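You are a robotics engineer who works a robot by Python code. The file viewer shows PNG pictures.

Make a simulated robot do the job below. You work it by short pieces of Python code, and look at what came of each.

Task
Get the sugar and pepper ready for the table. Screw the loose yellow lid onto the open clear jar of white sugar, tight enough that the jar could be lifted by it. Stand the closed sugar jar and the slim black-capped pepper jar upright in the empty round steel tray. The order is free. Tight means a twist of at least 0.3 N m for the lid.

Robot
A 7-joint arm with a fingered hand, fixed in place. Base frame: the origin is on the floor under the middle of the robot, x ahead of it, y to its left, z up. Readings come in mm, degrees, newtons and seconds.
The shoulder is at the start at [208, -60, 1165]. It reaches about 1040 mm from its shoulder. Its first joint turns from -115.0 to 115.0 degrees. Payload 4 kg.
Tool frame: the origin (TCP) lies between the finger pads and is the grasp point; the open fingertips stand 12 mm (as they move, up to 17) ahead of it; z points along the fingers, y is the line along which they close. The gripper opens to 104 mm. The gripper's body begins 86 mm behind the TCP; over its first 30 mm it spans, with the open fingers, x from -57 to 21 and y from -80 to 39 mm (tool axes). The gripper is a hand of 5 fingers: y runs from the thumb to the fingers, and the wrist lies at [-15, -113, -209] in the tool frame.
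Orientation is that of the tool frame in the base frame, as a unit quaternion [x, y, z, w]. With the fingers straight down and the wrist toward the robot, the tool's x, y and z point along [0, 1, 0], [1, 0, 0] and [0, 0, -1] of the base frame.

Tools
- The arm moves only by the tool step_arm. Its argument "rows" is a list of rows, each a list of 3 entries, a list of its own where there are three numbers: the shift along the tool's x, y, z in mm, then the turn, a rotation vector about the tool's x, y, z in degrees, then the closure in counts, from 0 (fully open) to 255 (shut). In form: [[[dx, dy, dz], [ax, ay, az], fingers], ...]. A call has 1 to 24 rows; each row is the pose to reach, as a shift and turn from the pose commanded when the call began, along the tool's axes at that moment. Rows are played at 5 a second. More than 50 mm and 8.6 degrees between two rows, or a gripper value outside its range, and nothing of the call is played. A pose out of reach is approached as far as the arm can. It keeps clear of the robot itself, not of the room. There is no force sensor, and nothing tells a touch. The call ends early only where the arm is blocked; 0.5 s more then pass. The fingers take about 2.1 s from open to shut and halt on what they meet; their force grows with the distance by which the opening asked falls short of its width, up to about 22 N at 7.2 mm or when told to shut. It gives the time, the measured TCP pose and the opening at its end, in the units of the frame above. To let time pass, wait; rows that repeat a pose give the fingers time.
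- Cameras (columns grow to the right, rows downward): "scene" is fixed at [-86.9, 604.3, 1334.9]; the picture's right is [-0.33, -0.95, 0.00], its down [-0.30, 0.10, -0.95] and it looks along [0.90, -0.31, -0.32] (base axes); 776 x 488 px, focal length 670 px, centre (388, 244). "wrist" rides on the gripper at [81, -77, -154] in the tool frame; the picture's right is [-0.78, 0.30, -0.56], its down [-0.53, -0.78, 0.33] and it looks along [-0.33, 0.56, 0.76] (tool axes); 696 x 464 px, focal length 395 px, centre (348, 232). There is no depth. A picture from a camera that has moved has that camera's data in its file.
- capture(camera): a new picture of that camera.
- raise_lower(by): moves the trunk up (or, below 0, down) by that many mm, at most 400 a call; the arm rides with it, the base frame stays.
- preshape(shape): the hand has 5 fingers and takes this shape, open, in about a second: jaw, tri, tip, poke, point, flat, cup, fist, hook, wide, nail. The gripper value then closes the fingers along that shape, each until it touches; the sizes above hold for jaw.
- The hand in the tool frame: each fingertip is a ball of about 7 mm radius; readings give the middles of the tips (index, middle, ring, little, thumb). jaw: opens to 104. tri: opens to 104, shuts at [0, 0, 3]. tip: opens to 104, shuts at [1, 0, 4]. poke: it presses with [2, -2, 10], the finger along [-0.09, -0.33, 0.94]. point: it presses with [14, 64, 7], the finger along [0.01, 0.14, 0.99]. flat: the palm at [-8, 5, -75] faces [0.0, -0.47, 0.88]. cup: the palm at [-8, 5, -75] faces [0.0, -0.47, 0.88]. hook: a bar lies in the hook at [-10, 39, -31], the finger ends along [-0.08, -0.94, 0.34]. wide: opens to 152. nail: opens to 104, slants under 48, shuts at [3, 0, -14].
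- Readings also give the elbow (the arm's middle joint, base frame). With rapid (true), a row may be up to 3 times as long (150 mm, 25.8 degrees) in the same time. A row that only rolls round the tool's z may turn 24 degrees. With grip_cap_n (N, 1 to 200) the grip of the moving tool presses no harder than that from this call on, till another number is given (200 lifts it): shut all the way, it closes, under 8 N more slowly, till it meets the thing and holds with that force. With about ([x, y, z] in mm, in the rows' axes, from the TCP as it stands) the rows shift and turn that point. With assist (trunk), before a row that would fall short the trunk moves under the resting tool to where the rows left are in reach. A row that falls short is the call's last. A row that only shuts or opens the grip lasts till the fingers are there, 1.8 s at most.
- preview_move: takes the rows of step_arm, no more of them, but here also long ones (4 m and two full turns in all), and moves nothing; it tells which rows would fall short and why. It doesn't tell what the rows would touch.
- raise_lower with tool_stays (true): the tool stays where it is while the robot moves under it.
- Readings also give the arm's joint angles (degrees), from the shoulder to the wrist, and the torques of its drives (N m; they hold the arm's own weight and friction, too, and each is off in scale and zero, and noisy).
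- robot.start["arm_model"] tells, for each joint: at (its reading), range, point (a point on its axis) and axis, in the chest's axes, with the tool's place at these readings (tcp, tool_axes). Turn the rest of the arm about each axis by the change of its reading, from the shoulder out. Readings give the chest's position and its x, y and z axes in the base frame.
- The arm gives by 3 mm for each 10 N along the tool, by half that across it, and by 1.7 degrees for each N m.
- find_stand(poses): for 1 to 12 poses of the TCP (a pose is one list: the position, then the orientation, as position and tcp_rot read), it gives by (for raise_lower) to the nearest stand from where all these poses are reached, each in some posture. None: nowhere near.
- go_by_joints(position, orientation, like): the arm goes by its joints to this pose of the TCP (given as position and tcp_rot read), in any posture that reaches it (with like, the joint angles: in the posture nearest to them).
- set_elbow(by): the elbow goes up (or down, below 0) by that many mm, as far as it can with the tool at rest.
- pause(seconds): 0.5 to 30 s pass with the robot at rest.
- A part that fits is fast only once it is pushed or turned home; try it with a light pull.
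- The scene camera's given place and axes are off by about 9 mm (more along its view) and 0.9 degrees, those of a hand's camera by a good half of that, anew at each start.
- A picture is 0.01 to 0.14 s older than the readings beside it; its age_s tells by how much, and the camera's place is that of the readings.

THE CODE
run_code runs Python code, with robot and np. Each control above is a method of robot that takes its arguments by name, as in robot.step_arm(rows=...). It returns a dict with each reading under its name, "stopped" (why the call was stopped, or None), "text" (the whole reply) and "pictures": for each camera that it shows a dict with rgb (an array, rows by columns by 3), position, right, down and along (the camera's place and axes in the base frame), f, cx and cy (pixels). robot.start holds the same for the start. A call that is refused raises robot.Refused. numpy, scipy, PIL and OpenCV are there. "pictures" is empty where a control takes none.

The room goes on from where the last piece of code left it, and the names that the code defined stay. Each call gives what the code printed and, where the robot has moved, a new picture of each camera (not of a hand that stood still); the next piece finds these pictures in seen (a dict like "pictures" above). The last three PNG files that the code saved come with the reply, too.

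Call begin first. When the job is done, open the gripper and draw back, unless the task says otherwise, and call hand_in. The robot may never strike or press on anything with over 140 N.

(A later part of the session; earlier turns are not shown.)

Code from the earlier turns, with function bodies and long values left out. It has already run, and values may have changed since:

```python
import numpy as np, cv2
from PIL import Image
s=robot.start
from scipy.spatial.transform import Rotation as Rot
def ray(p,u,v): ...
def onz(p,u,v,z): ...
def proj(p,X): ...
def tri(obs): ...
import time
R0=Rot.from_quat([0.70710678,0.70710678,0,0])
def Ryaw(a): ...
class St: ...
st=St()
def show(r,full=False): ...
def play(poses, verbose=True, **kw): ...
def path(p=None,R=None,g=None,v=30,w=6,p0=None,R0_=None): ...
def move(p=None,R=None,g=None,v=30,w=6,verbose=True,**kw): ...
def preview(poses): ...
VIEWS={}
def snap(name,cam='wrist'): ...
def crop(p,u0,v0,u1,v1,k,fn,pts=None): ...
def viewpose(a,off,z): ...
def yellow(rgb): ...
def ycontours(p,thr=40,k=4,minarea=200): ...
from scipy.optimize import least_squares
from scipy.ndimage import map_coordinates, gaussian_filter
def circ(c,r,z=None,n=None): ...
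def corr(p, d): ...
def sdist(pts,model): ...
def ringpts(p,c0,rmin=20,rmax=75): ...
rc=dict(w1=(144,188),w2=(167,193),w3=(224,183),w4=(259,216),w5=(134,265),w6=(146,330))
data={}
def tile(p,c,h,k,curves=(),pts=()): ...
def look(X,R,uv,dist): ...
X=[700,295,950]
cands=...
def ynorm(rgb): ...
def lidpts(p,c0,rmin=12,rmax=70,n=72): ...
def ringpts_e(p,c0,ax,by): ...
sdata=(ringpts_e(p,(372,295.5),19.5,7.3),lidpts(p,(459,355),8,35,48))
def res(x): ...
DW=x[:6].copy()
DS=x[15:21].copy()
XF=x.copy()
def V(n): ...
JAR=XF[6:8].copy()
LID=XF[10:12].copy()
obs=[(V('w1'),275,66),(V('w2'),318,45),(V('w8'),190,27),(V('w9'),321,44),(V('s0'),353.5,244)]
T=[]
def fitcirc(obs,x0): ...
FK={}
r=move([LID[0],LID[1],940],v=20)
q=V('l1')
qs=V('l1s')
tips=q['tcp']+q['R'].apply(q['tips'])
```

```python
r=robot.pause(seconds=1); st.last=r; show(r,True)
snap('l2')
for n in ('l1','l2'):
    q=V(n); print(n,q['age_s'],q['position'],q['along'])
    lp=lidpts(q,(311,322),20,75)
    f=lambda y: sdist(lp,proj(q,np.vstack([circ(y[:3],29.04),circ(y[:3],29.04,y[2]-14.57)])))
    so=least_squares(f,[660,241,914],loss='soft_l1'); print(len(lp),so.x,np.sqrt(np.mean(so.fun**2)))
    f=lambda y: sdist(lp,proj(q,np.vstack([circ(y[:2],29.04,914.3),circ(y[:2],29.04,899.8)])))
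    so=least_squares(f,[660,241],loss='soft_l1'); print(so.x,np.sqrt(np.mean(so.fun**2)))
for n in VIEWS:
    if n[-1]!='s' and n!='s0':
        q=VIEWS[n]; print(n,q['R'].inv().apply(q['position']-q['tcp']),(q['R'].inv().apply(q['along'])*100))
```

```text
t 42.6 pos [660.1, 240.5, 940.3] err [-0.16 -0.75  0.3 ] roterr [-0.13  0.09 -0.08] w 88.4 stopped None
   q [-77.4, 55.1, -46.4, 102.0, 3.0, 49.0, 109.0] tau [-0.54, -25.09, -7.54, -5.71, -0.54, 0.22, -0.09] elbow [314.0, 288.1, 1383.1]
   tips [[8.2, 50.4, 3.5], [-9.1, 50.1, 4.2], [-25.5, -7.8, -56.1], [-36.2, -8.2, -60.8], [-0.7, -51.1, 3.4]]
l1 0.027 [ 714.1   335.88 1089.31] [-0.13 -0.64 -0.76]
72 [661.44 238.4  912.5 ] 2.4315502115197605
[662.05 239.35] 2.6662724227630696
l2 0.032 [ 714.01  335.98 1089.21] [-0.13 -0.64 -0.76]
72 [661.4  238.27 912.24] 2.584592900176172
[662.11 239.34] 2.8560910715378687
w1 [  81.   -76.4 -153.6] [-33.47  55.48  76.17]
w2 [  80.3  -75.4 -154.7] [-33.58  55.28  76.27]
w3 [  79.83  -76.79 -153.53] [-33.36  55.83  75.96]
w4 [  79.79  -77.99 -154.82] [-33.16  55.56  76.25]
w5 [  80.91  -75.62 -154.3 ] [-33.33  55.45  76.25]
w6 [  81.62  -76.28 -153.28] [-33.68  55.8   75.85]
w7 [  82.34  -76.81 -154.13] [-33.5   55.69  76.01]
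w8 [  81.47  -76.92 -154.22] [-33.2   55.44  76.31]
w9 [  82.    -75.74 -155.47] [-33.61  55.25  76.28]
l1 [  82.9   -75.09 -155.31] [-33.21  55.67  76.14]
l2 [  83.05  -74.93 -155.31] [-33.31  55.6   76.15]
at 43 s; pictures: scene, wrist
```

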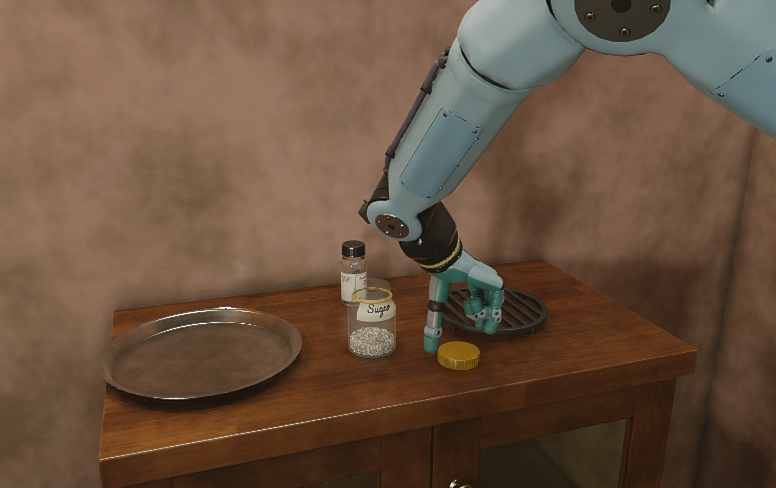

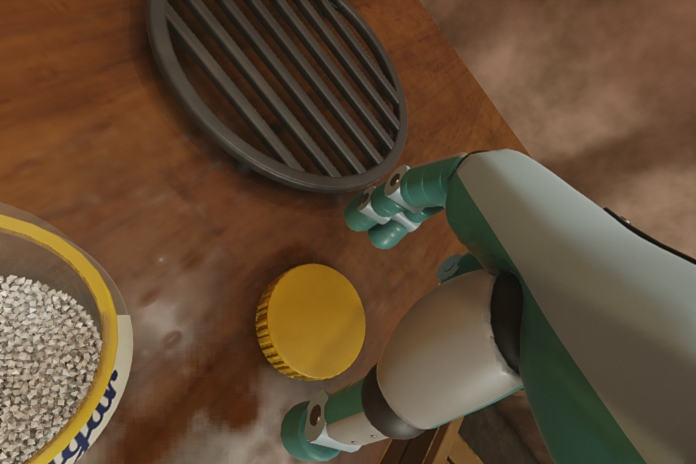

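```python
CMD={'w1':(np.array([660,230,1130.]),R0),'l2':(np.array([LID[0],LID[1],940.]),Ryaw(-70))}
for nm,a,off,z in [('w2',0,(-30,-40),1060),('w3',45,(-30,-40),1070),('w4',90,(-20,-50),1080),('w5',-45,(-30,-40),1070),('w6',-90,(-30,-50),1080)]: CMD[nm]=viewpose(a,off,z)
for nm,R_ in cands[:3]:
    p_=look(X,R_,(190,230),330); p_[2]=max(p_[2],1070); CMD[nm]=(p_,R_)
CP=np.mean([CMD[n][1].inv().apply(VIEWS[n]['position']-CMD[n][0]) for n in CMD],0)
CM=Rot.concatenate([CMD[n][1].inv()*Rot.from_matrix(np.stack([VIEWS[n][k] for k in('right','down','along')],1)) for n in CMD]).mean()
print(CP,CM.as_matrix().T)
def camat(p,R,rgb=None):
    M=(R*CM).as_matrix()
    return dict(position=np.array(p)+R.apply(CP),right=M[:,0],down=M[:,1],along=M[:,2],f=395.2,cx=348.,cy=232.,rgb=rgb)
from scipy.spatial import ConvexHull
def snapedge(rgb,model,half=4,n=72,mask=None,minc=8):
    hull=model[ConvexHull(model).vertices]; hull=np.vstack([hull,hull[:1]])
    d=np.r_[0,np.cumsum(np.linalg.norm(np.diff(hull,axis=0),axis=1))]; t=np.linspace(0,d[-1],n,endpoint=False)
    P=np.stack([np.interp(t,d,hull[:,i]) for i in (0,1)],1); Tn=np.roll(P,-1,0)-np.roll(P,1,0); Nn=np.stack([Tn[:,1],-Tn[:,0]],1); Nn/=np.linalg.norm(Nn,axis=1)[:,None]
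    if ((P-P.mean(0))*Nn).sum()<0: Nn=-Nn
    a=rgb.astype(float); y=gaussian_filter(a[...,1]-a[...,2],0.7); out=[]; ss=np.arange(-half,half+.01,0.2)
    for p,nn in zip(P,Nn):
        pts=p+np.outer(ss,nn)
        if pts.min()<2 or pts[:,1].max()>rgb.shape[0]-2: continue
        val=map_coordinates(y,[pts[:,1]-0.5,pts[:,0]-0.5],order=3 if False else 1); g=-np.gradient(gaussian_filter(val,2),ss); i=g.argmax()
        if g[i]<minc or i<3 or i>len(ss)-4: continue
        w=np.clip(g-0.6*g[i],0,None)*(abs(ss-ss[i])<2); out.append(p+nn*(w*ss).sum()/w.sum())
    return np.array(out)
lidm=lambda c,r=29.04,h=14.57,n=None: np.vstack([circ(c,r,n=n),circ(np.array(c)-h*(np.array([0,0,1.]) if n is None else np.array(n)/np.linalg.norm(n)),r,n=n)])
data2={}
for n in CMD:
    if n=='l2': q=V(n); m=proj(q,lidm([662,239.2,914.3])); rp=np.zeros((0,2))
    else: q=V(n); m=proj(q,lidm(XF[10:13])); rp=data[n][0]
    data2[n]=(rp,snapedge(q['rgb'],m,minc=6)); 
def res(x):
    out=[]
    def one(q,rp,lp):
        if len(rp): out.append(sdist(rp,proj(q,circ(x[6:9],x[9]))))
        out.append(sdist(lp,proj(q,lidm(x[10:13],x[13],x[14]))))
    for i,n in enumerate(CMD):
        q=corr(corr(camat(*CMD[n]),x[21+6*i:27+6*i]),x[:6]); one(q,*data2[n])
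        out.append(x[21+6*i:24+6*i]/0.3*1.0); out.append(x[24+6*i:27+6*i]/0.06*1.0)
    one(corr(VIEWS['s0'],x[15:21]),*sdata)
    out.append(x[:3]/4); out.append(x[3:6]/0.4); out.append(x[15:18]/[6,6,12]); out.append(x[18:21]/0.6)
    return np.concatenate(out)
sol=least_squares(res,np.r_[XF[:21],np.zeros(6*len(CMD))],loss='soft_l1',f_scale=0.7)
x=sol.x; print('cam',x[:6],'ring',x[6:10],'lid',x[10:15],'scene',x[15:21],'rms',np.sqrt(np.mean(sol.fun**2))); print(list(CMD)); print(x[21:].reshape(-1,6))
cov=np.linalg.inv(sol.jac.T@sol.jac); print(np.sqrt(np.diag(cov))[:21])
q=corr(camat(*CMD['l2'],VIEWS['l2']['rgb']),x[:6])
Image.fromarray(tile(q,(311,322),75,6,[proj(q,circ(x[10:13],x[13])),proj(q,circ(x[10:13],x[13],x[12]-x[14]))],data2['l2'][1])).save('a.png')
```

```text
[  80.96  -76.19 -154.68] [[-0.78  0.3  -0.56]
 [-0.53 -0.78  0.33]
 [-0.33  0.56  0.76]]
cam [-1.16  0.49  4.67 -0.04  0.35  0.03] ring [731.8  344.26 983.72  27.38] lid [659.56 241.4  915.73  28.71  14.08] scene [  0.88 -13.41  -7.    -0.14   0.08  -0.11] rms 0.43043039318553505
['w1', 'l2', 'w2', 'w3', 'w4', 'w5', 'w6', 'w7', 'w8', 'w9']
[[ 0.05 -0.04  0.1  -0.    0.02  0.02]
 [ 0.12 -0.5   0.01  0.04  0.02 -0.  ]
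 [-0.03  0.1  -0.14 -0.06 -0.01 -0.03]
 [ 0.17 -0.12  0.27  0.03  0.12  0.11]
 [-0.15  0.19  0.07 -0.03 -0.    0.  ]
 [-0.07 -0.1  -0.03 -0.02 -0.03  0.06]
 [ 0.09  0.1   0.    0.23 -0.02 -0.05]
 [-0.05  0.3  -0.01 -0.   -0.01 -0.13]
 [ 0.08 -0.14 -0.07 -0.    0.02  0.1 ]
 [-0.36  0.05 -0.11 -0.01 -0.03 -0.24]]
[0.71 0.66 1.14 0.16 0.1  0.17 0.33 0.34 0.79 0.1  0.36 0.35 0.83 0.11 0.38 5.24 8.25 5.27 0.51 0.32 0.25]
at 43 s; pictures: a.png
```

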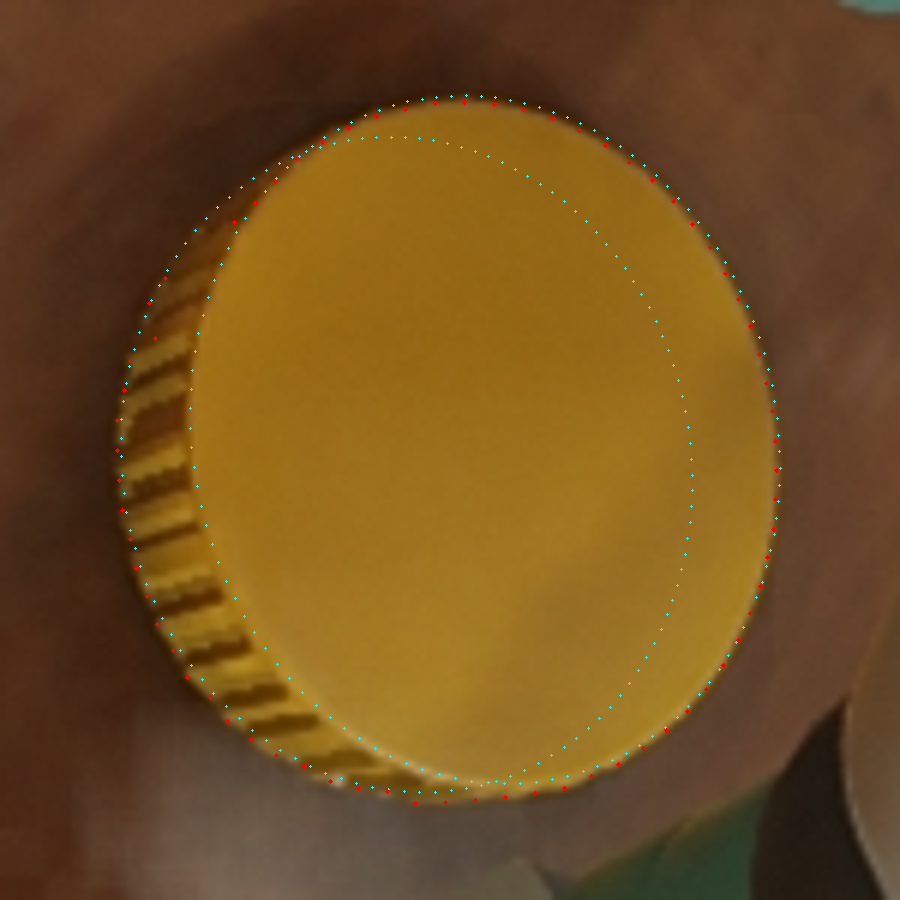

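```python
XG=x.copy(); DW=x[:6].copy(); DS=x[15:21].copy(); LID=x[10:12].copy(); JAR=x[6:8].copy(); RL=28.7; HL=14.2
def W(name=None):
    p=robot.capture(camera='wrist')['pictures']['wrist']
    q=corr(camat(st.p,st.R,p['rgb']),DW); q['cmd']=(st.p.copy(),st.R); q['raw']={k:v for k,v in p.items() if k!='rgb'}; q['read']={k:v for k,v in st.last.items() if k!='pictures'}
    if name: PICS[name]=q
    return q
def S(name=None):
    q=corr(robot.capture(camera='scene')['pictures']['scene'],DS)
    if name: PICS[name]=q
    return q
PICS={}
tgt=np.r_[LID,914.5]-st.R.apply([0,0.5,0])
r=move(tgt+[0,0,6],v=10); r=move(tgt,v=3)
q=W('pre'); qs=S('pres')
r=play([(st.p,st.R,90)],verbose=False)
r=play([(st.p,st.R,255)],grip_cap_n=10); print(r['fingertips'])
q2=W('g1'); qs2=S('g1s')
Image.fromarray(np.vstack([np.hstack([tile(q,(330,320),130,3),tile(qs,(459,340),65,6)]),np.hstack([tile(q2,(330,320),130,3,[proj(q2,circ(XG[10:13],RL))]),tile(qs2,(459,340),65,6)])])).save('a.png')
```

```text
t 43.5 pos [659.0, 241.6, 920.2] err [-0.39 -0.27 -0.3 ] roterr [-0.13  0.09 -0.08] w 88.4 stopped None
   q [-76.9, 57.0, -45.4, 101.8, 3.9, 47.6, 109.6] tau [0.38, -24.59, -7.51, -5.54, -0.34, 0.16, -0.12] elbow [319.7, 298.2, 1373.8]
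t 44.3 pos [660.0, 241.7, 915.6] err [ 0.61 -0.17  1.1 ] roterr [-0.13  0.09 -0.08] w 88.4 stopped None
   q [-76.7, 57.5, -45.2, 101.8, 4.1, 47.2, 109.7] tau [0.37, -24.46, -7.36, -5.51, -0.44, 0.1, -0.18] elbow [322.6, 297.8, 1371.2]
t 47.7 pos [660.0, 241.7, 915.5] err [ 0.61 -0.17  1.  ] roterr [-0.13  0.09 -0.08] w 50.8 stopped None
   q [-76.7, 57.5, -45.2, 101.8, 4.1, 47.1, 109.7] tau [-0.15, -25.01, -7.76, -5.24, -0.42, 0.26, -0.09] elbow [322.6, 297.8, 1371.2]
[[9.5, 33.5, 4.4], [-9.3, 33.8, 4.7], [-24.5, -6.6, -57.2], [-35.6, -8.0, -63.7], [-0.1, -33.3, 2.7]]
at 48 s; pictures: scene, wrist, a.png
```

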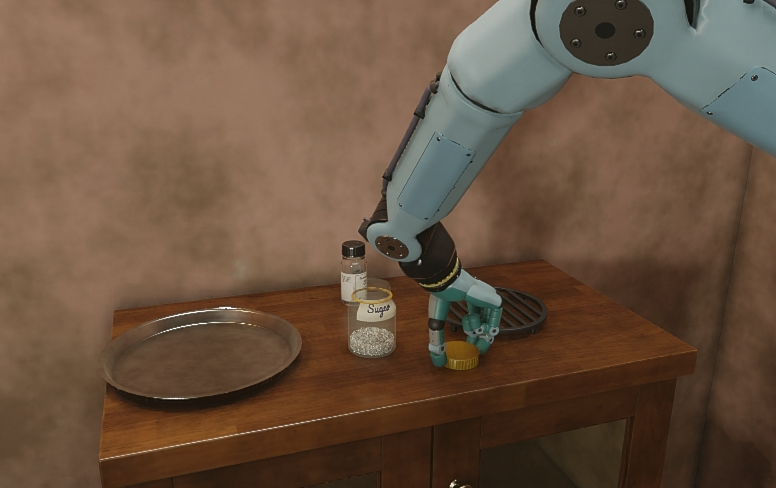

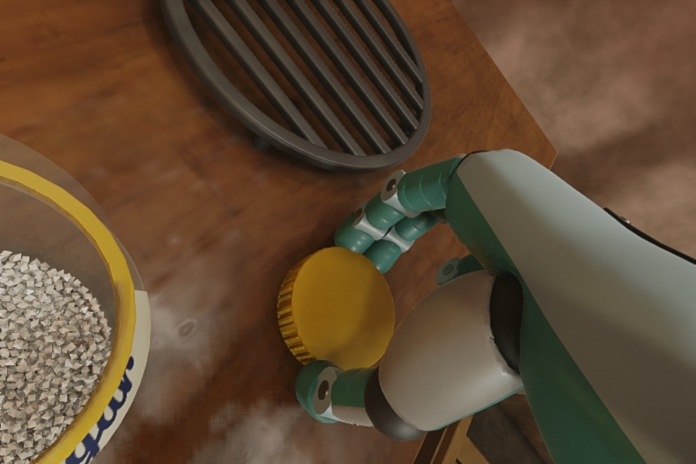

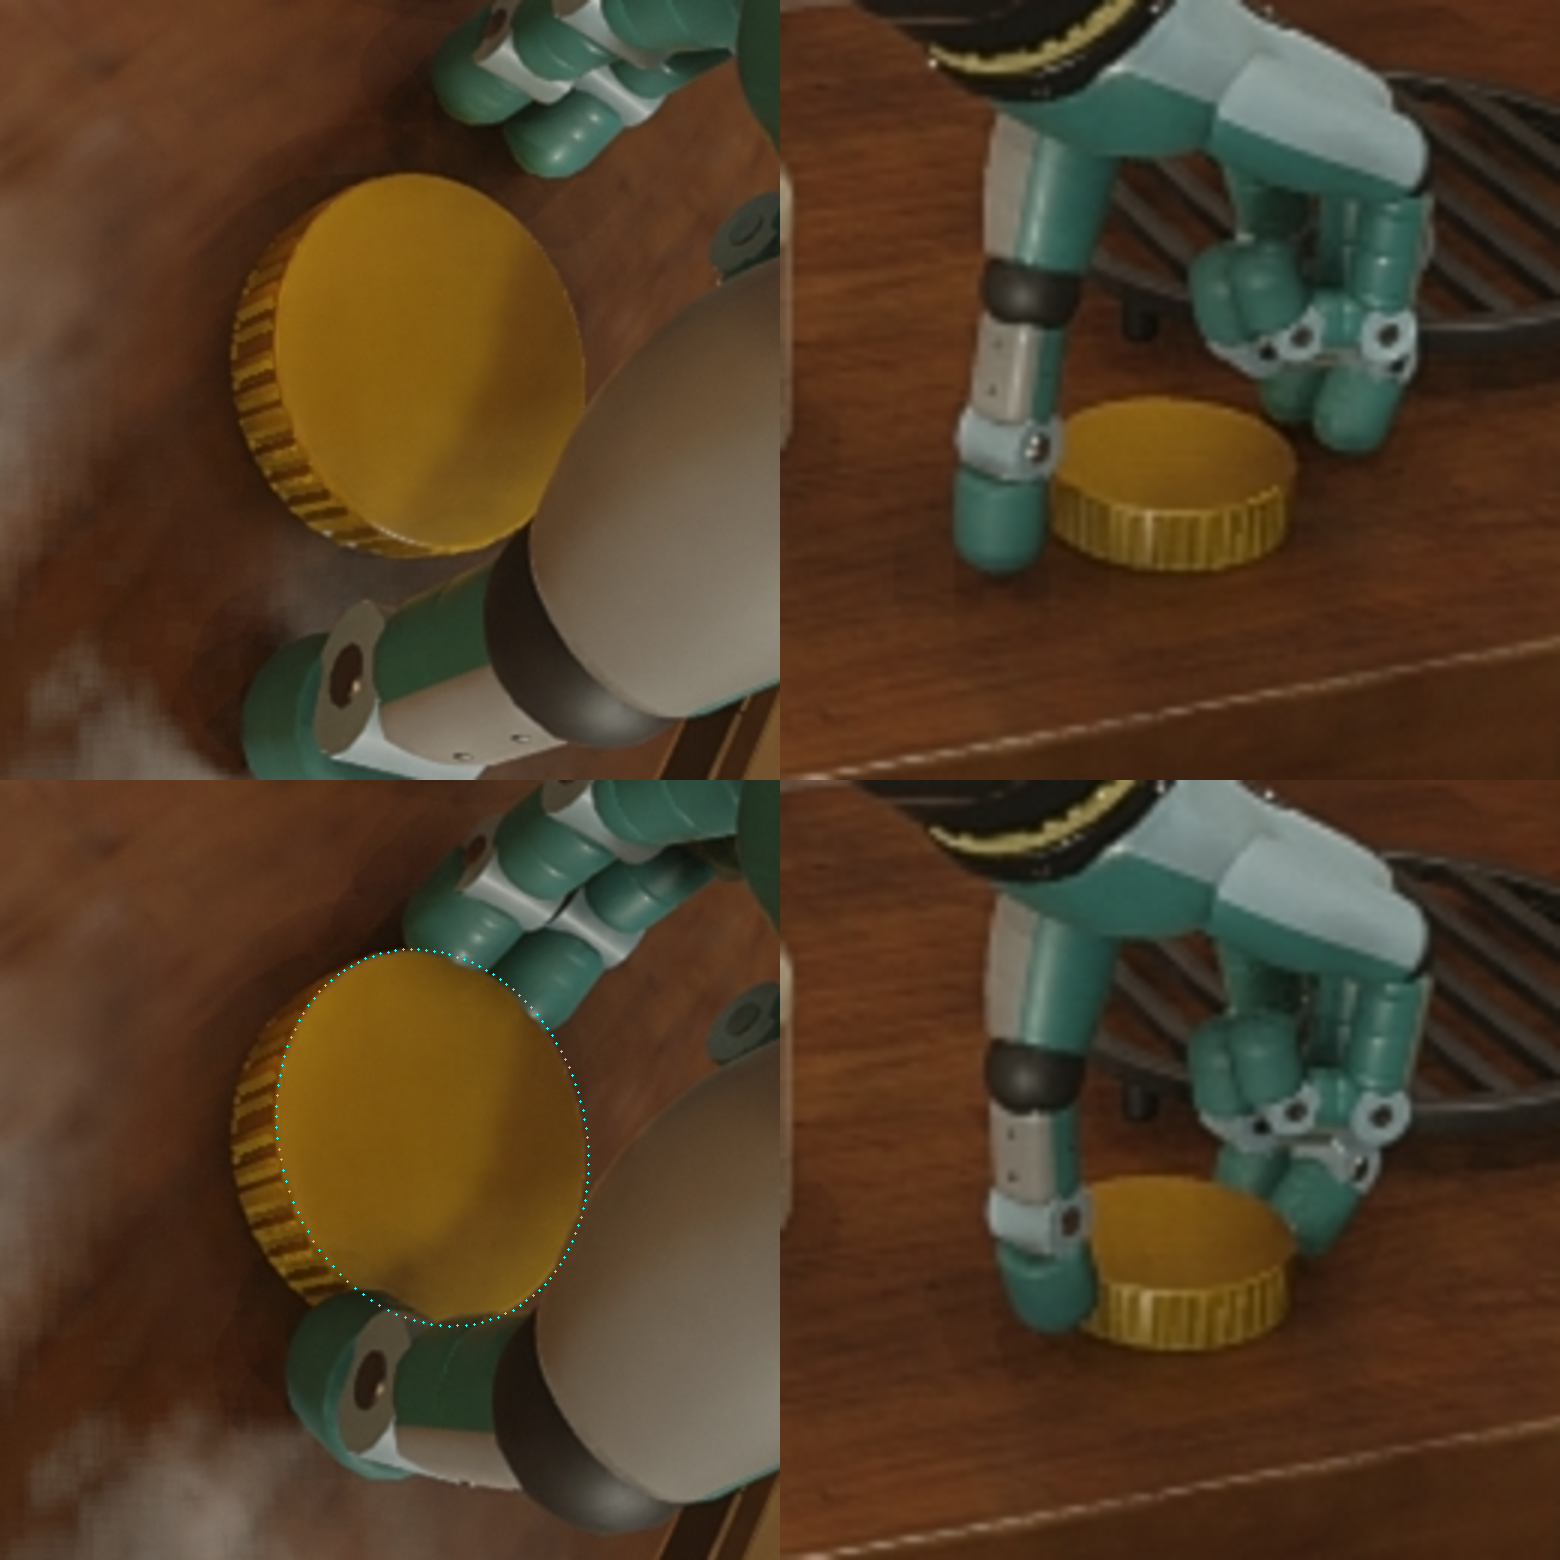

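```python
LT0=st.R.inv().apply(XG[10:13]-st.p); print('lid top in tool',LT0)
r=move(st.p+[0,0,16],v=5,grip_cap_n=14); r=move(st.p+[0,0,110],v=20); print(r['fingertips'])
q=W('g2'); qs=S('g2s')
c=st.p+st.R.apply(LT0); uv=proj(qs,c)
Image.fromarray(np.hstack([tile(q,(335,315),80,5,[proj(q,circ(c,RL)),proj(q,circ(c-[0,0,HL],RL))[::3]]),tile(qs,uv,40,10,[proj(qs,circ(c,RL))[::3],proj(qs,circ(c-[0,0,HL],RL))[::3]])])).save('a.png')
```

```text
lid top in tool [ 0.    0.5  -1.23]
t 48.9 pos [660.5, 240.6, 930.8] err [ 1.11 -1.27  0.3 ] roterr [-0.13  0.09 -0.08] w 49.6 stopped None
   q [-77.3, 56.0, -46.0, 102.1, 3.5, 48.2, 109.3] tau [-0.65, -25.04, -8.23, -5.46, -0.54, 0.34, -0.22] elbow [317.3, 291.8, 1377.3]
t 50.7 pos [659.2, 241.0, 1041.0] err [-0.19 -0.87  0.5 ] roterr [-0.13  0.09 -0.19] w 49.6 stopped None
   q [-80.7, 46.2, -51.7, 101.0, -1.1, 57.9, 106.6] tau [-0.57, -22.98, -7.49, -6.89, -0.65, 0.31, -0.19] elbow [290.1, 254.7, 1440.2]
[[8.5, 32.0, 4.1], [-8.8, 31.3, 3.7], [-24.6, -4.0, -65.5], [-36.8, -4.4, -71.1], [-0.1, -33.3, 2.7]]
at 51 s; pictures: scene, wrist, a.png
```

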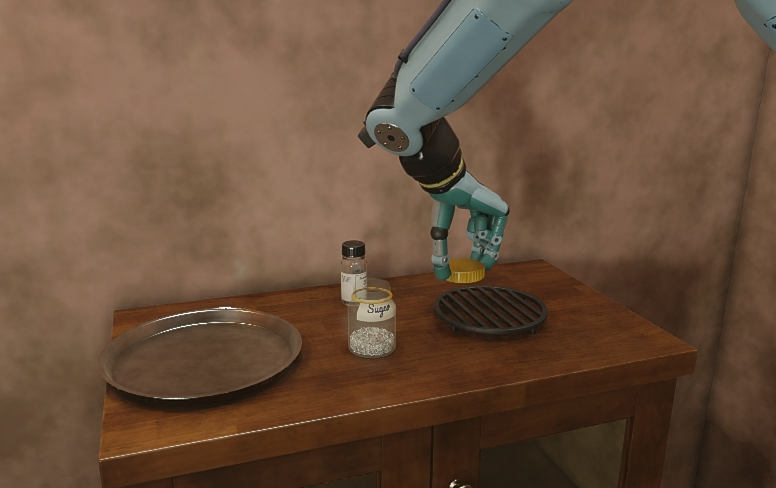

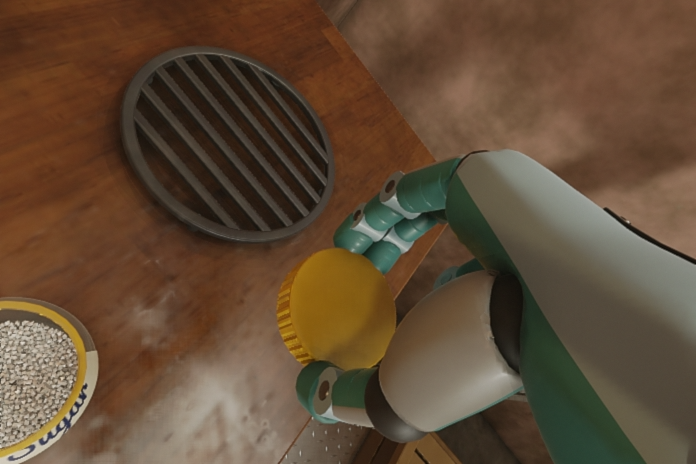

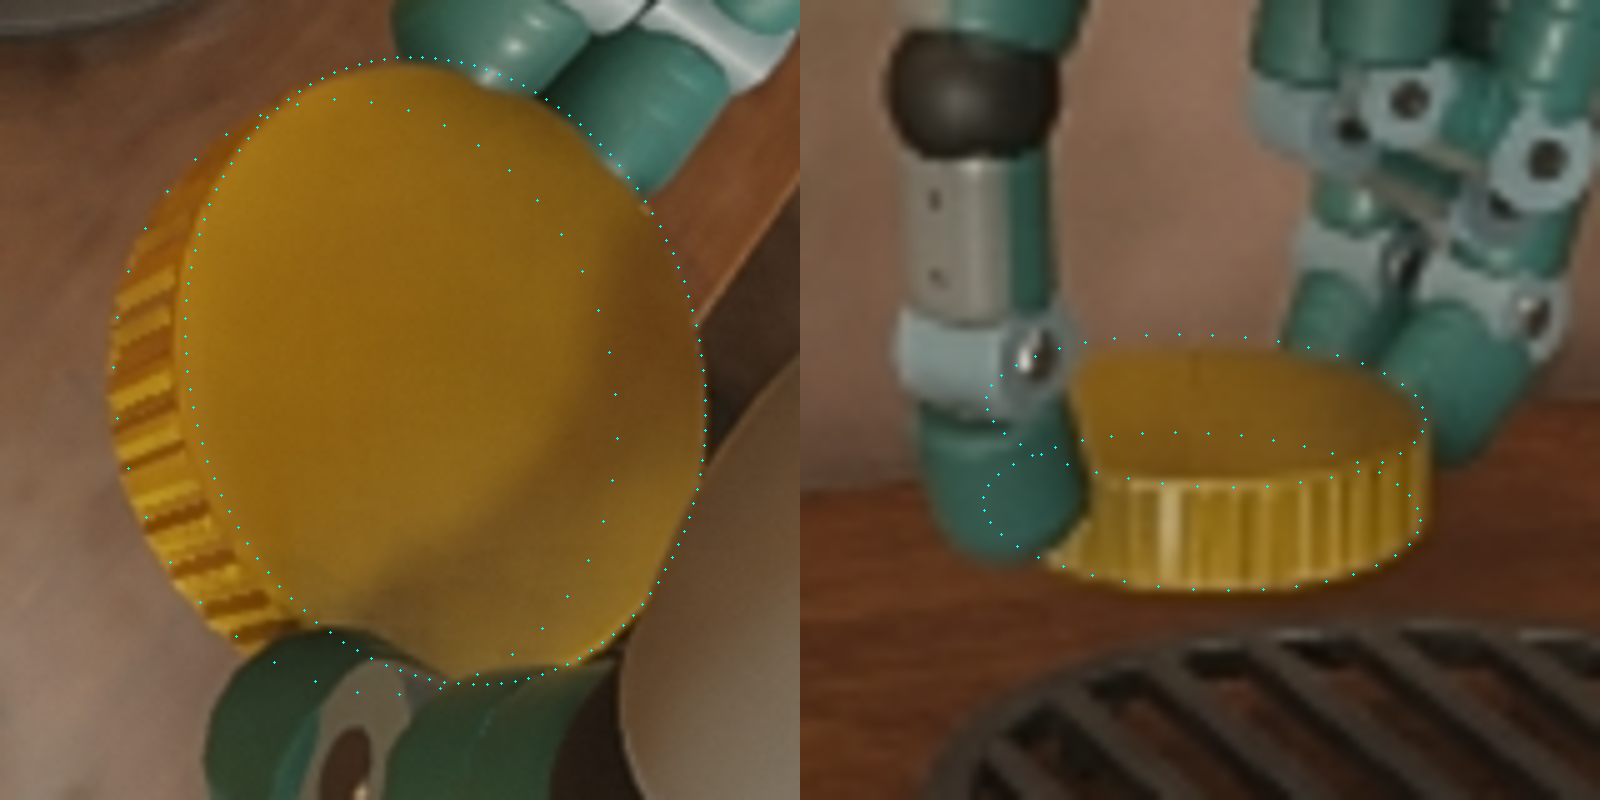

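```python
def lidedges(q,c,n=(0,0,1),half=4):
    # silhouette points of the lid not hidden by teal/grey hand parts
    rgb=q['rgb'].astype(float); m=proj(q,lidm(c,RL,HL,n))
    pts=snapedge(q['rgb'],m,half=half,n=120,minc=4); cen=m.mean(0); keep=[]
    for p in pts:
        d=(p-cen)/np.linalg.norm(p-cen); o=rgb[int(p[1]+4*d[1]),int(p[0]+4*d[0])]
        if o[1]>o[0]-3: continue   # teal or grey outside
        keep.append(p)
    return np.array(keep)
def fitlid(qs_pts,c0,prior=None):
    def f(y):
        out=[sdist(pts,proj(q,lidm(y[:3],RL,HL,[np.tan(np.radians(y[3])),np.tan(np.radians(y[4])),1]))) for q,pts in qs_pts]
        out.append(y[3:]/10); return np.concatenate(out)
    so=least_squares(f,np.r_[c0,0,0],loss='soft_l1',f_scale=0.5); return so.x,np.sqrt(np.mean(so.fun**2))
T=[]
for n in ('pre','g1','g2'):
    q=PICS[n]; p_,R_=q['cmd']; c=p_+R_.apply(LT0); pts=lidedges(q,c)
    pts=pts[~((pts[:,1]>318)&(pts[:,0]>372))]
    if n!='pre': pts=pts[pts[:,1]<358]
    y,e=fitlid([(q,pts)],c); print(n,len(pts),'centre in tool',R_.inv().apply(y[:3]-p_),'tilt base',y[3:],e)
    nn=[np.tan(np.radians(y[3])),np.tan(np.radians(y[4])),1]
    T.append(tile(q,(335,312),70,4,[proj(q,lidm(y[:3],RL,HL,nn))[::2]],pts))
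Image.fromarray(np.hstack(T)).save('a.png')
```

```text
pre 102 centre in tool [-0.23 -0.23 -0.98] tilt base [-0.2  -0.83] 0.4293257287629692
g1 59 centre in tool [-0.11  0.37 -0.59] tilt base [ 0.88 -0.95] 0.7165025084566266
g2 59 centre in tool [ 0.15 -0.27 -1.24] tilt base [0.87 0.44] 0.2580835273294009
at 51 s; pictures: a.png
```

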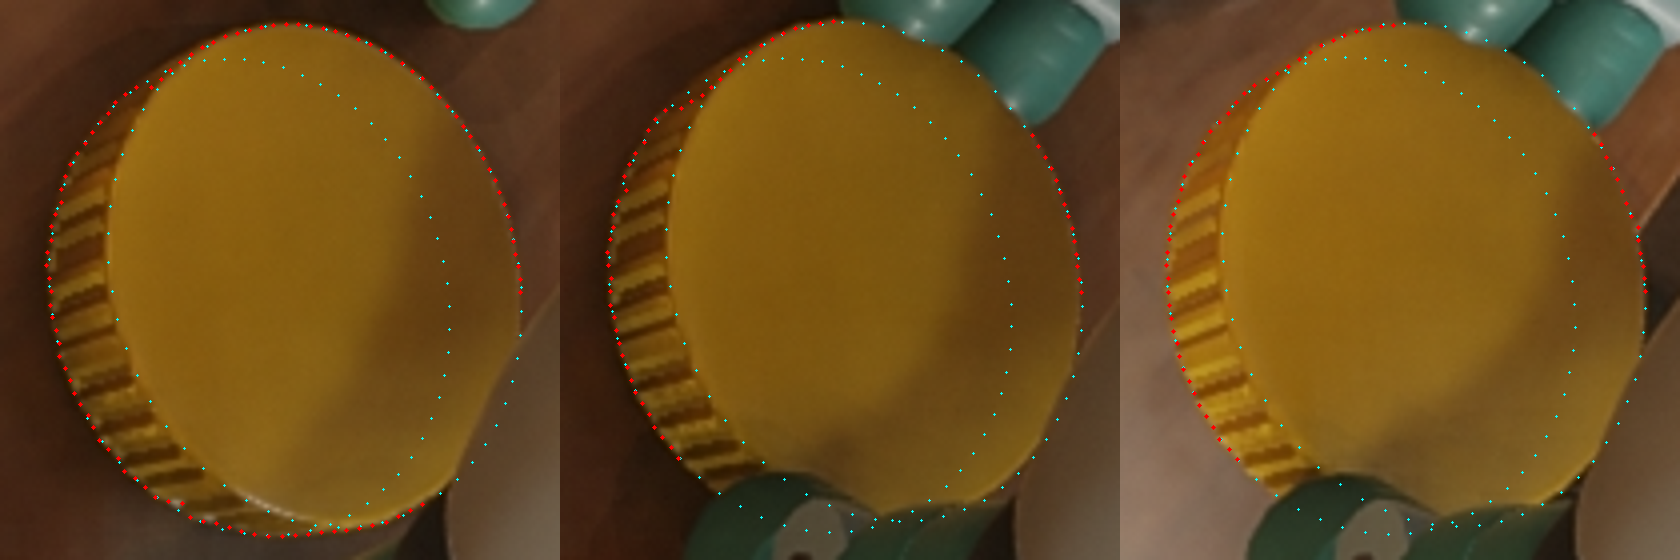

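```python
LT=np.array([0.1,-0.2,-1.2])
def overjar(yaw,z,R=None,J=None):
    R=Ryaw(yaw) if R is None else R; J=JAR if J is None else J
    o=R.apply(LT); return np.array([J[0]-o[0],J[1]-o[1],z]),R
p_,R_=overjar(-90,1045); print(preview(path(p_,R_))['text'])
r=move(p_,R_,v=20); r=move(*overjar(-90,1025),v=8)
W('h90'); S('h90s')
r=move(*overjar(0,1025),w=5); print(r["joints allow a turn about the tool's z of"])
W('h0'); S('h0s')
T=[];U=[]
for n in ('h90','h0'):
    q=PICS[n]; qs=PICS[n+'s']; p_,R_=q['cmd']; c=p_+R_.apply(LT)
    T.append(tile(q,(300,325),115,3,[proj(q,circ(JAR,27.4,983.7))[::2],proj(q,circ(JAR,25.5,999.3))[::2]]))
    U.append(tile(qs,(372,285),38,9,[proj(qs,lidm(c,RL,HL))[::3],proj(qs,circ(JAR,27.4,983.7))[::3]]))
Image.fromarray(np.hstack(T)).save('a.png'); Image.fromarray(np.hstack(U)).save('b.png')
```

```text
every row is in reach
fingertips at the last pose, as now bent (base frame): [[741.0, 311.0, 1041.0], [723.0, 311.0, 1041.0], [707.0, 348.0, 1111.0], [695.0, 349.0, 1116.0], [732.0, 376.0, 1042.0]]
t 52.6 pos [731.1, 343.9, 1044.0] err [-0.6  -0.16 -1.  ] roterr [ 0.   -0.23 -0.11] w 49.6 stopped None
   q [-66.7, 62.3, -47.9, 61.4, 10.0, 89.4, 119.2] tau [0.57, -29.85, -7.1, -7.39, -0.55, 0.38, -0.11] elbow [387.9, 280.1, 1340.0]
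t 53.8 pos [732.6, 343.1, 1024.9] err [ 0.9  -0.96 -0.1 ] roterr [ 0.   -0.23 -0.  ] w 49.6 stopped None
   q [-66.5, 63.5, -47.4, 61.9, 10.5, 87.8, 119.7] tau [-0.25, -30.4, -7.52, -6.74, -0.53, 0.28, -0.09] elbow [388.9, 288.1, 1331.7]
t 57.9 pos [730.9, 343.4, 1025.2] err [-1.1  -0.76  0.2 ] roterr [-0.16 -0.   -0.  ] w 49.1 stopped None
   q [-67.4, 40.3, -33.3, 101.6, -16.9, 16.6, 61.0] tau [0.04, -24.61, -5.23, -8.18, -0.08, -0.52, -0.18] elbow [341.5, 210.3, 1468.3]
[150.0, -230.0]
at 58 s; pictures: scene, wrist, a.png, b.png
```

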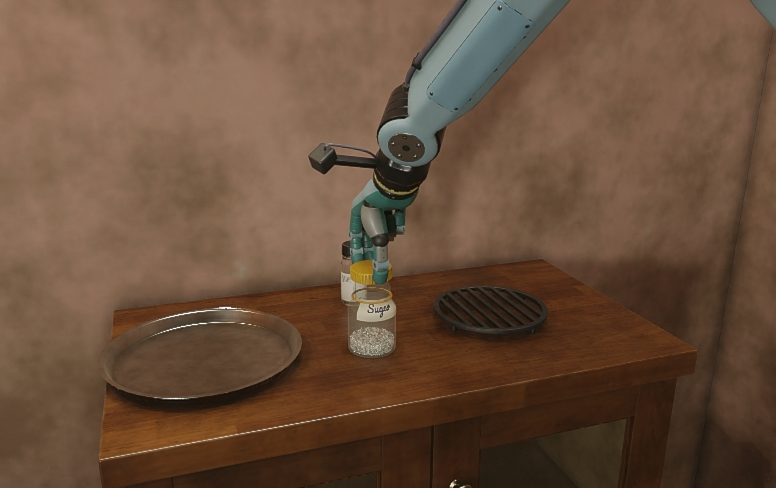

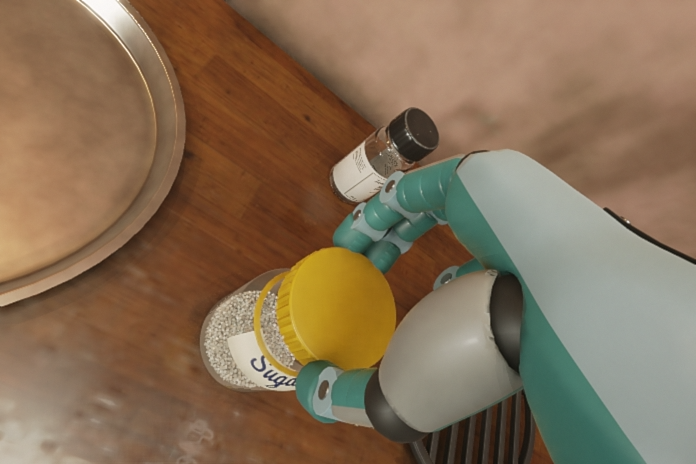

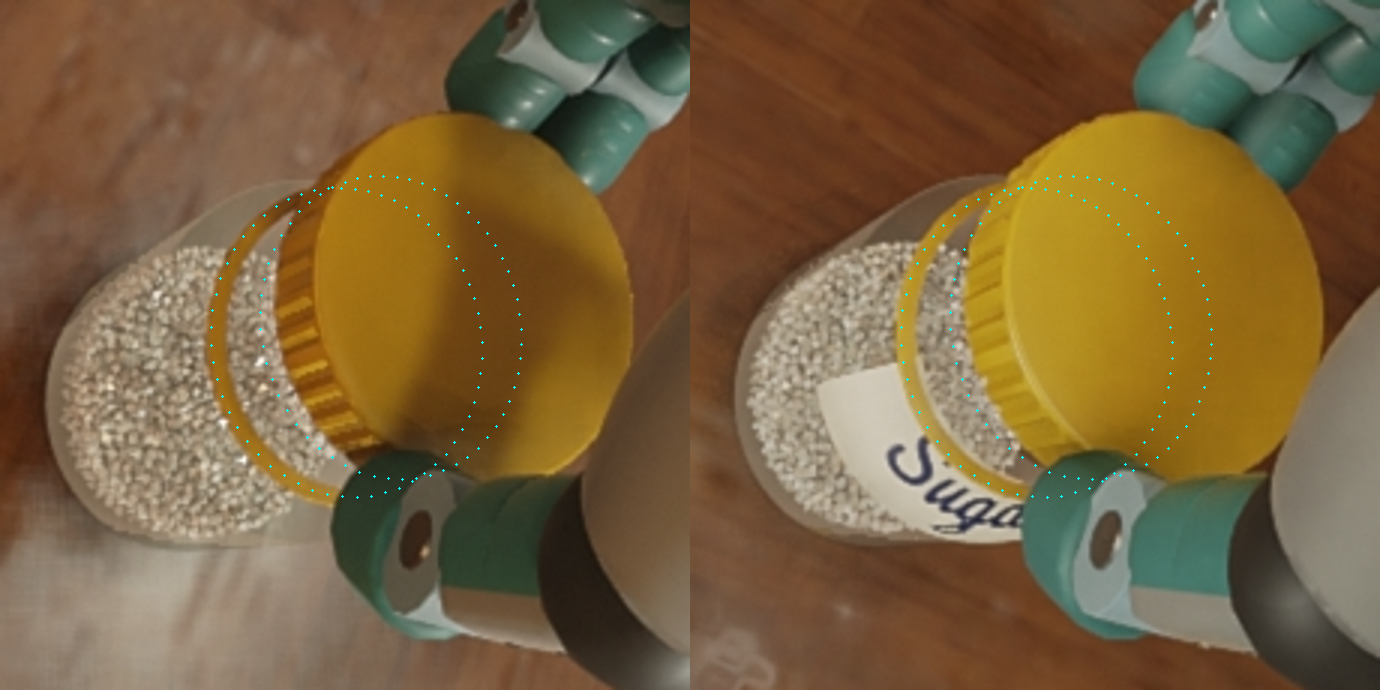

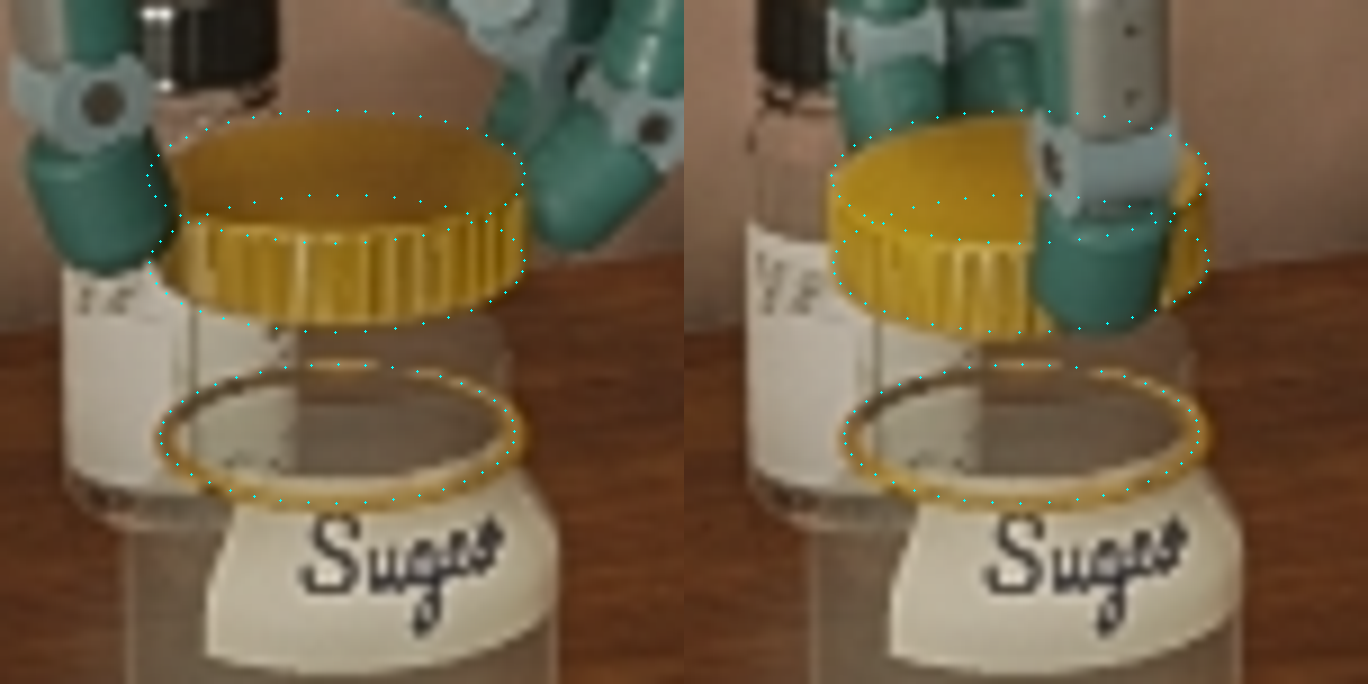

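```python
AM=s['arm_model']
def jac(r):
    q=np.array(r['joint angles'])-np.array(AM['at']); P=np.array(AM['point'],float); A=np.array(AM['axis'],float); tcp=np.array(AM['tcp'],float)
    for i in range(7):
        Ri=Rot.from_rotvec(A[i]/np.linalg.norm(A[i])*np.radians(q[i]))
        for j in range(i+1,7): P[j]=P[i]+Ri.apply(P[j]-P[i]); A[j]=Ri.apply(A[j])
        tcp=P[i]+Ri.apply(tcp-P[i])
    Cx=np.array(r['chest axes']).T; P=P@Cx.T+r['chest position']; A=A@Cx.T; tcp=Cx@tcp+r['chest position']
    return np.vstack([np.cross(A,(tcp-P)/1000).T,A.T]),tcp
J,t_=jac(st.last); print(t_); print(J)
def taus(n=4):
    out=[]
    for i in range(n):
        r=robot.pause(seconds=0.5); out.append(r['joint torques'])
    st.last=r; return np.mean(out,0)
T=[]
r=move(*overjar(0,1015),v=4,verbose=False); tau0=taus(); print(tau0)
for z in (1012,1010,1008,1006,1004,1002):
    r=move(*overjar(0,z),v=1.5,verbose=False); tau=taus(3)
    d=tau-tau0; J,_=jac(r); Fz=-(J[2]@d)/(J[2]@J[2])
    print(z,np.array(r['position'])-st.p,d,'Fz',round(Fz,1),r['gripper_width'])
    qs=S(f'd{z}s'); W(f'd{z}'); T.append(tile(qs,(372,288),30,8))
    if Fz>6: break
while len(T)<6: T.append(np.zeros_like(T[0]))
Image.fromarray(np.vstack([np.hstack(T[:3]),np.hstack(T[3:])])).save('a.png')
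```

```text
[ 731.48  344.31 1027.86]
[[ 0.4  -0.05 -0.39 -0.26 -0.04 -0.09  0.01]
 [-0.52 -0.13  0.43 -0.41  0.07 -0.21  0.04]
 [ 0.   -0.57 -0.21 -0.36 -0.02 -0.07  0.01]
 [ 0.   -0.92  0.25 -0.61  0.69 -0.7   0.6 ]
 [-0.    0.38  0.6   0.71  0.25  0.48 -0.  ]
 [-1.   -0.    0.76 -0.36 -0.68 -0.53 -0.8 ]]
[ -0.23 -24.54  -5.21  -8.46  -0.04  -0.46  -0.13]
1012 [-1.2  -0.46  0.1 ] [ 0.09 -0.02  0.03  0.45 -0.    0.01  0.  ] Fz 0.3 49.3
1010 [ 0.3   0.44 -0.3 ] [ 0.25 -0.09 -0.02  0.4   0.02 -0.    0.02] Fz 0.2 48.9
1008 [-0.6  -0.56  0.1 ] [-0.05  0.05 -0.08  0.27  0.04 -0.01 -0.01] Fz 0.2 48.8
1006 [ 0.1  -0.66  0.7 ] [ 0.1  -0.1   0.03  0.67  0.02  0.05  0.01] Fz 0.4 49.0
1004 [-0.5   0.24 -0.6 ] [-0.3   0.83  0.59  0.85  0.1   0.06 -0.06] Fz 1.8 49.0
1002 [ 0.5  -1.86  1.4 ] [-0.7   1.55  1.27  1.5   0.17  0.2  -0.07] Fz 3.4 49.1
at 74 s; pictures: scene, wrist, a.png
```

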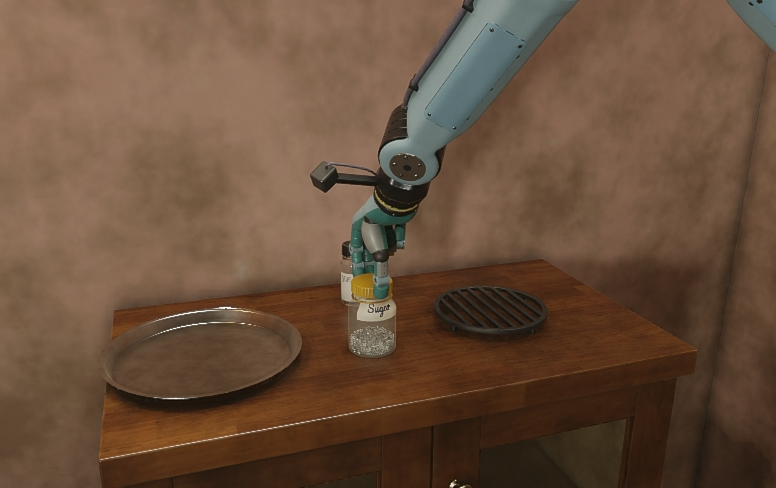

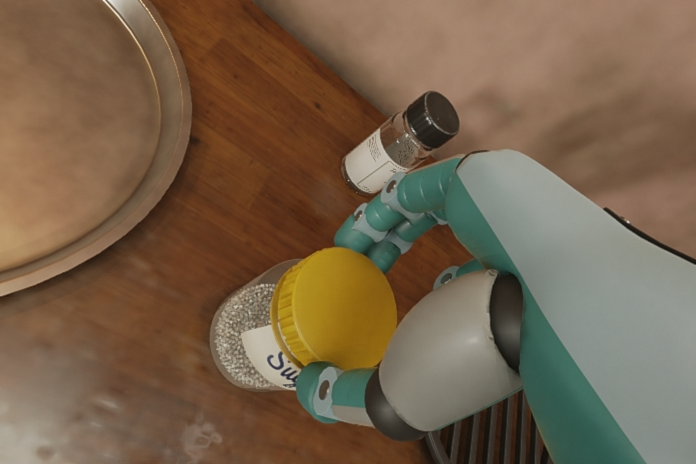

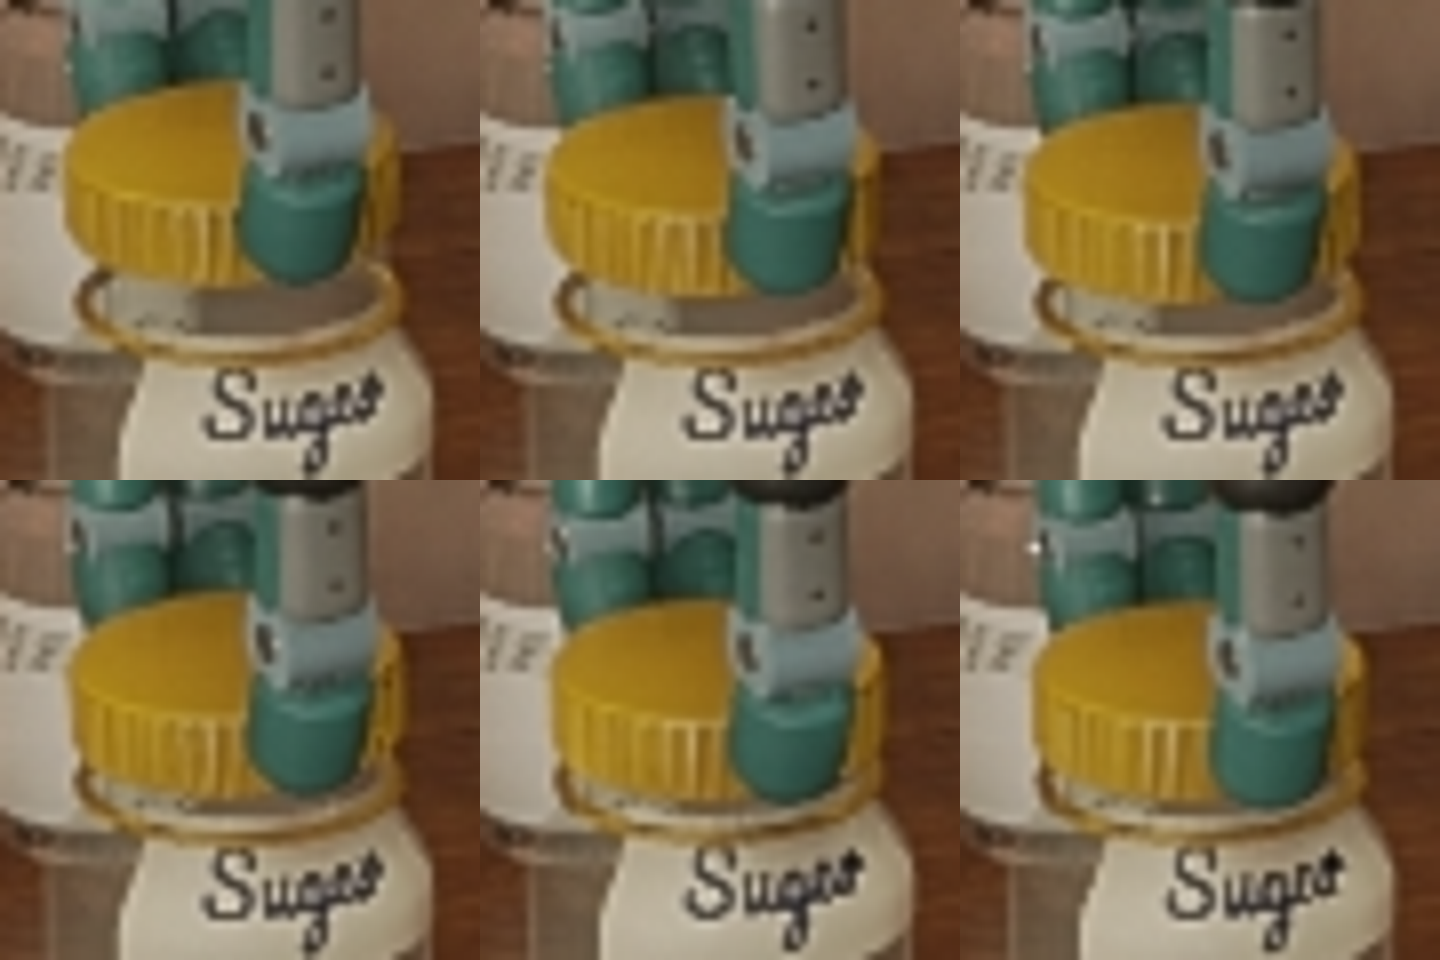

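```python
ZT=901.5; TRAY=np.array([771.,571.]); TRIV=np.array([778.,131.]); PEP=np.array([905.,319.])
HANDMASK=np.zeros((464,696),np.uint8)
cv2.fillPoly(HANDMASK,[np.array([(455,140),(525,138),(696,235),(696,464),(262,464),(262,420),(280,360),(262,310),(275,255),(322,225),(340,190),(390,160)])],1)
def hp(rgb):
    g=np.log(rgb.astype(np.float32).mean(2)+10); return gaussian_filter(g,0.8)-gaussian_filter(g,5)
def tablemask(q,extra=()):
    vv,uu=np.mgrid[0:464,0:696]+0.5
    D=q['along']+((uu-q['cx'])/q['f'])[...,None]*q['right']+((vv-q['cy'])/q['f'])[...,None]*q['down']
    t=(ZT-q['position'][2])/D[...,2]; X=q['position']+D*t[...,None]
    m=(t>0)&(t<700)&(X[...,0]>590)&(X[...,0]<975)&(X[...,1]>-70)&(X[...,1]<685)&(HANDMASK==0)
    m=m.astype(np.uint8)
    for c,r,h in [(JAR,37,105),(PEP,25,103),(TRAY,138,24),(TRIV,94,22)]+list(extra):
        P=np.vstack([circ(c,r,ZT),circ(c,r,ZT+h)]); P=P[(P-q['position'])@q['along']>20]
        if len(P)>3: cv2.fillConvexPoly(m,cv2.convexHull(np.clip(proj(q,P),-5000,5000).astype(np.int32)),0)
    m=cv2.erode(m,np.ones((11,11),np.uint8),borderValue=0)
    return m>0,X
def hand2cam(p,R,rgb=None): return corr(camat(p,R,rgb),DW)
def vo(ref,cur,verbose=False):
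    # true hand pose of cur minus its commanded pose (shift mm, rotvec deg; base axes), taking ref as exact
    m,X=tablemask(ref); m2,_=tablemask(cur); A=hp(ref['rgb']); B=hp(cur['rgb'])
    m[1::2]=False; Xs=X[m]; a=A[m]; uv=proj(cur,Xs); ok=(uv[:,0]>8)&(uv[:,0]<688)&(uv[:,1]>8)&(uv[:,1]<456)
    ok[ok]=m2[uv[ok,1].astype(int),uv[ok,0].astype(int)]; Xs=Xs[ok]; 
    p_,R_=cur['cmd']; y=np.zeros(6)
    for sg in (2.5,1.0,0):
        A_=gaussian_filter(A,sg) if sg else A; B_=gaussian_filter(B,sg) if sg else B; a=A_[m][ok]; sd=a.std()
        def f(y):
            q=hand2cam(p_+y[:3],Rot.from_rotvec(y[3:],degrees=True)*R_); uv=proj(q,Xs)
            return (map_coordinates(B_,[uv[:,1]-0.5,uv[:,0]-0.5],order=1,mode='nearest')-a)/sd
        def jf(y):
            return np.stack([(f(y+e*h)-f(y-e*h))/(2*h) for e,h in zip(np.eye(6),[.2,.2,.3,.05,.05,.05])],1)
        so=least_squares(f,y,jac=jf,loss='soft_l1',f_scale=0.5,max_nfev=12); y=so.x
    return y,np.sqrt(np.mean(so.fun**2)),len(a)
t0=time.time()
for z in (1010,1008,1006,1004,1002): print(z,vo(PICS['d1012'],PICS[f'd{z}']))
print(time.time()-t0)
```

```text
1010 (array([ 0.54, -0.34, -0.2 , -0.02,  0.03, -0.01]), np.float32(0.20345025), 32456)
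1008 (array([ 0.08, -0.4 ,  0.58, -0.02,  0.02,  0.  ]), np.float32(0.20310156), 32261)
1006 (array([ 0.14, -0.61,  0.2 , -0.01,  0.03,  0.  ]), np.float32(0.22249363), 32119)
1004 (array([ 0.73, -0.95,  0.47,  0.01,  0.  , -0.01]), np.float32(0.24117407), 31905)
1002 (array([ 0.61, -1.23,  1.38, -0.01, -0.09, -0.04]), np.float32(0.25307626), 31681)
6.557983875274658
at 74 s; pictures: none, as the robot has not moved
```

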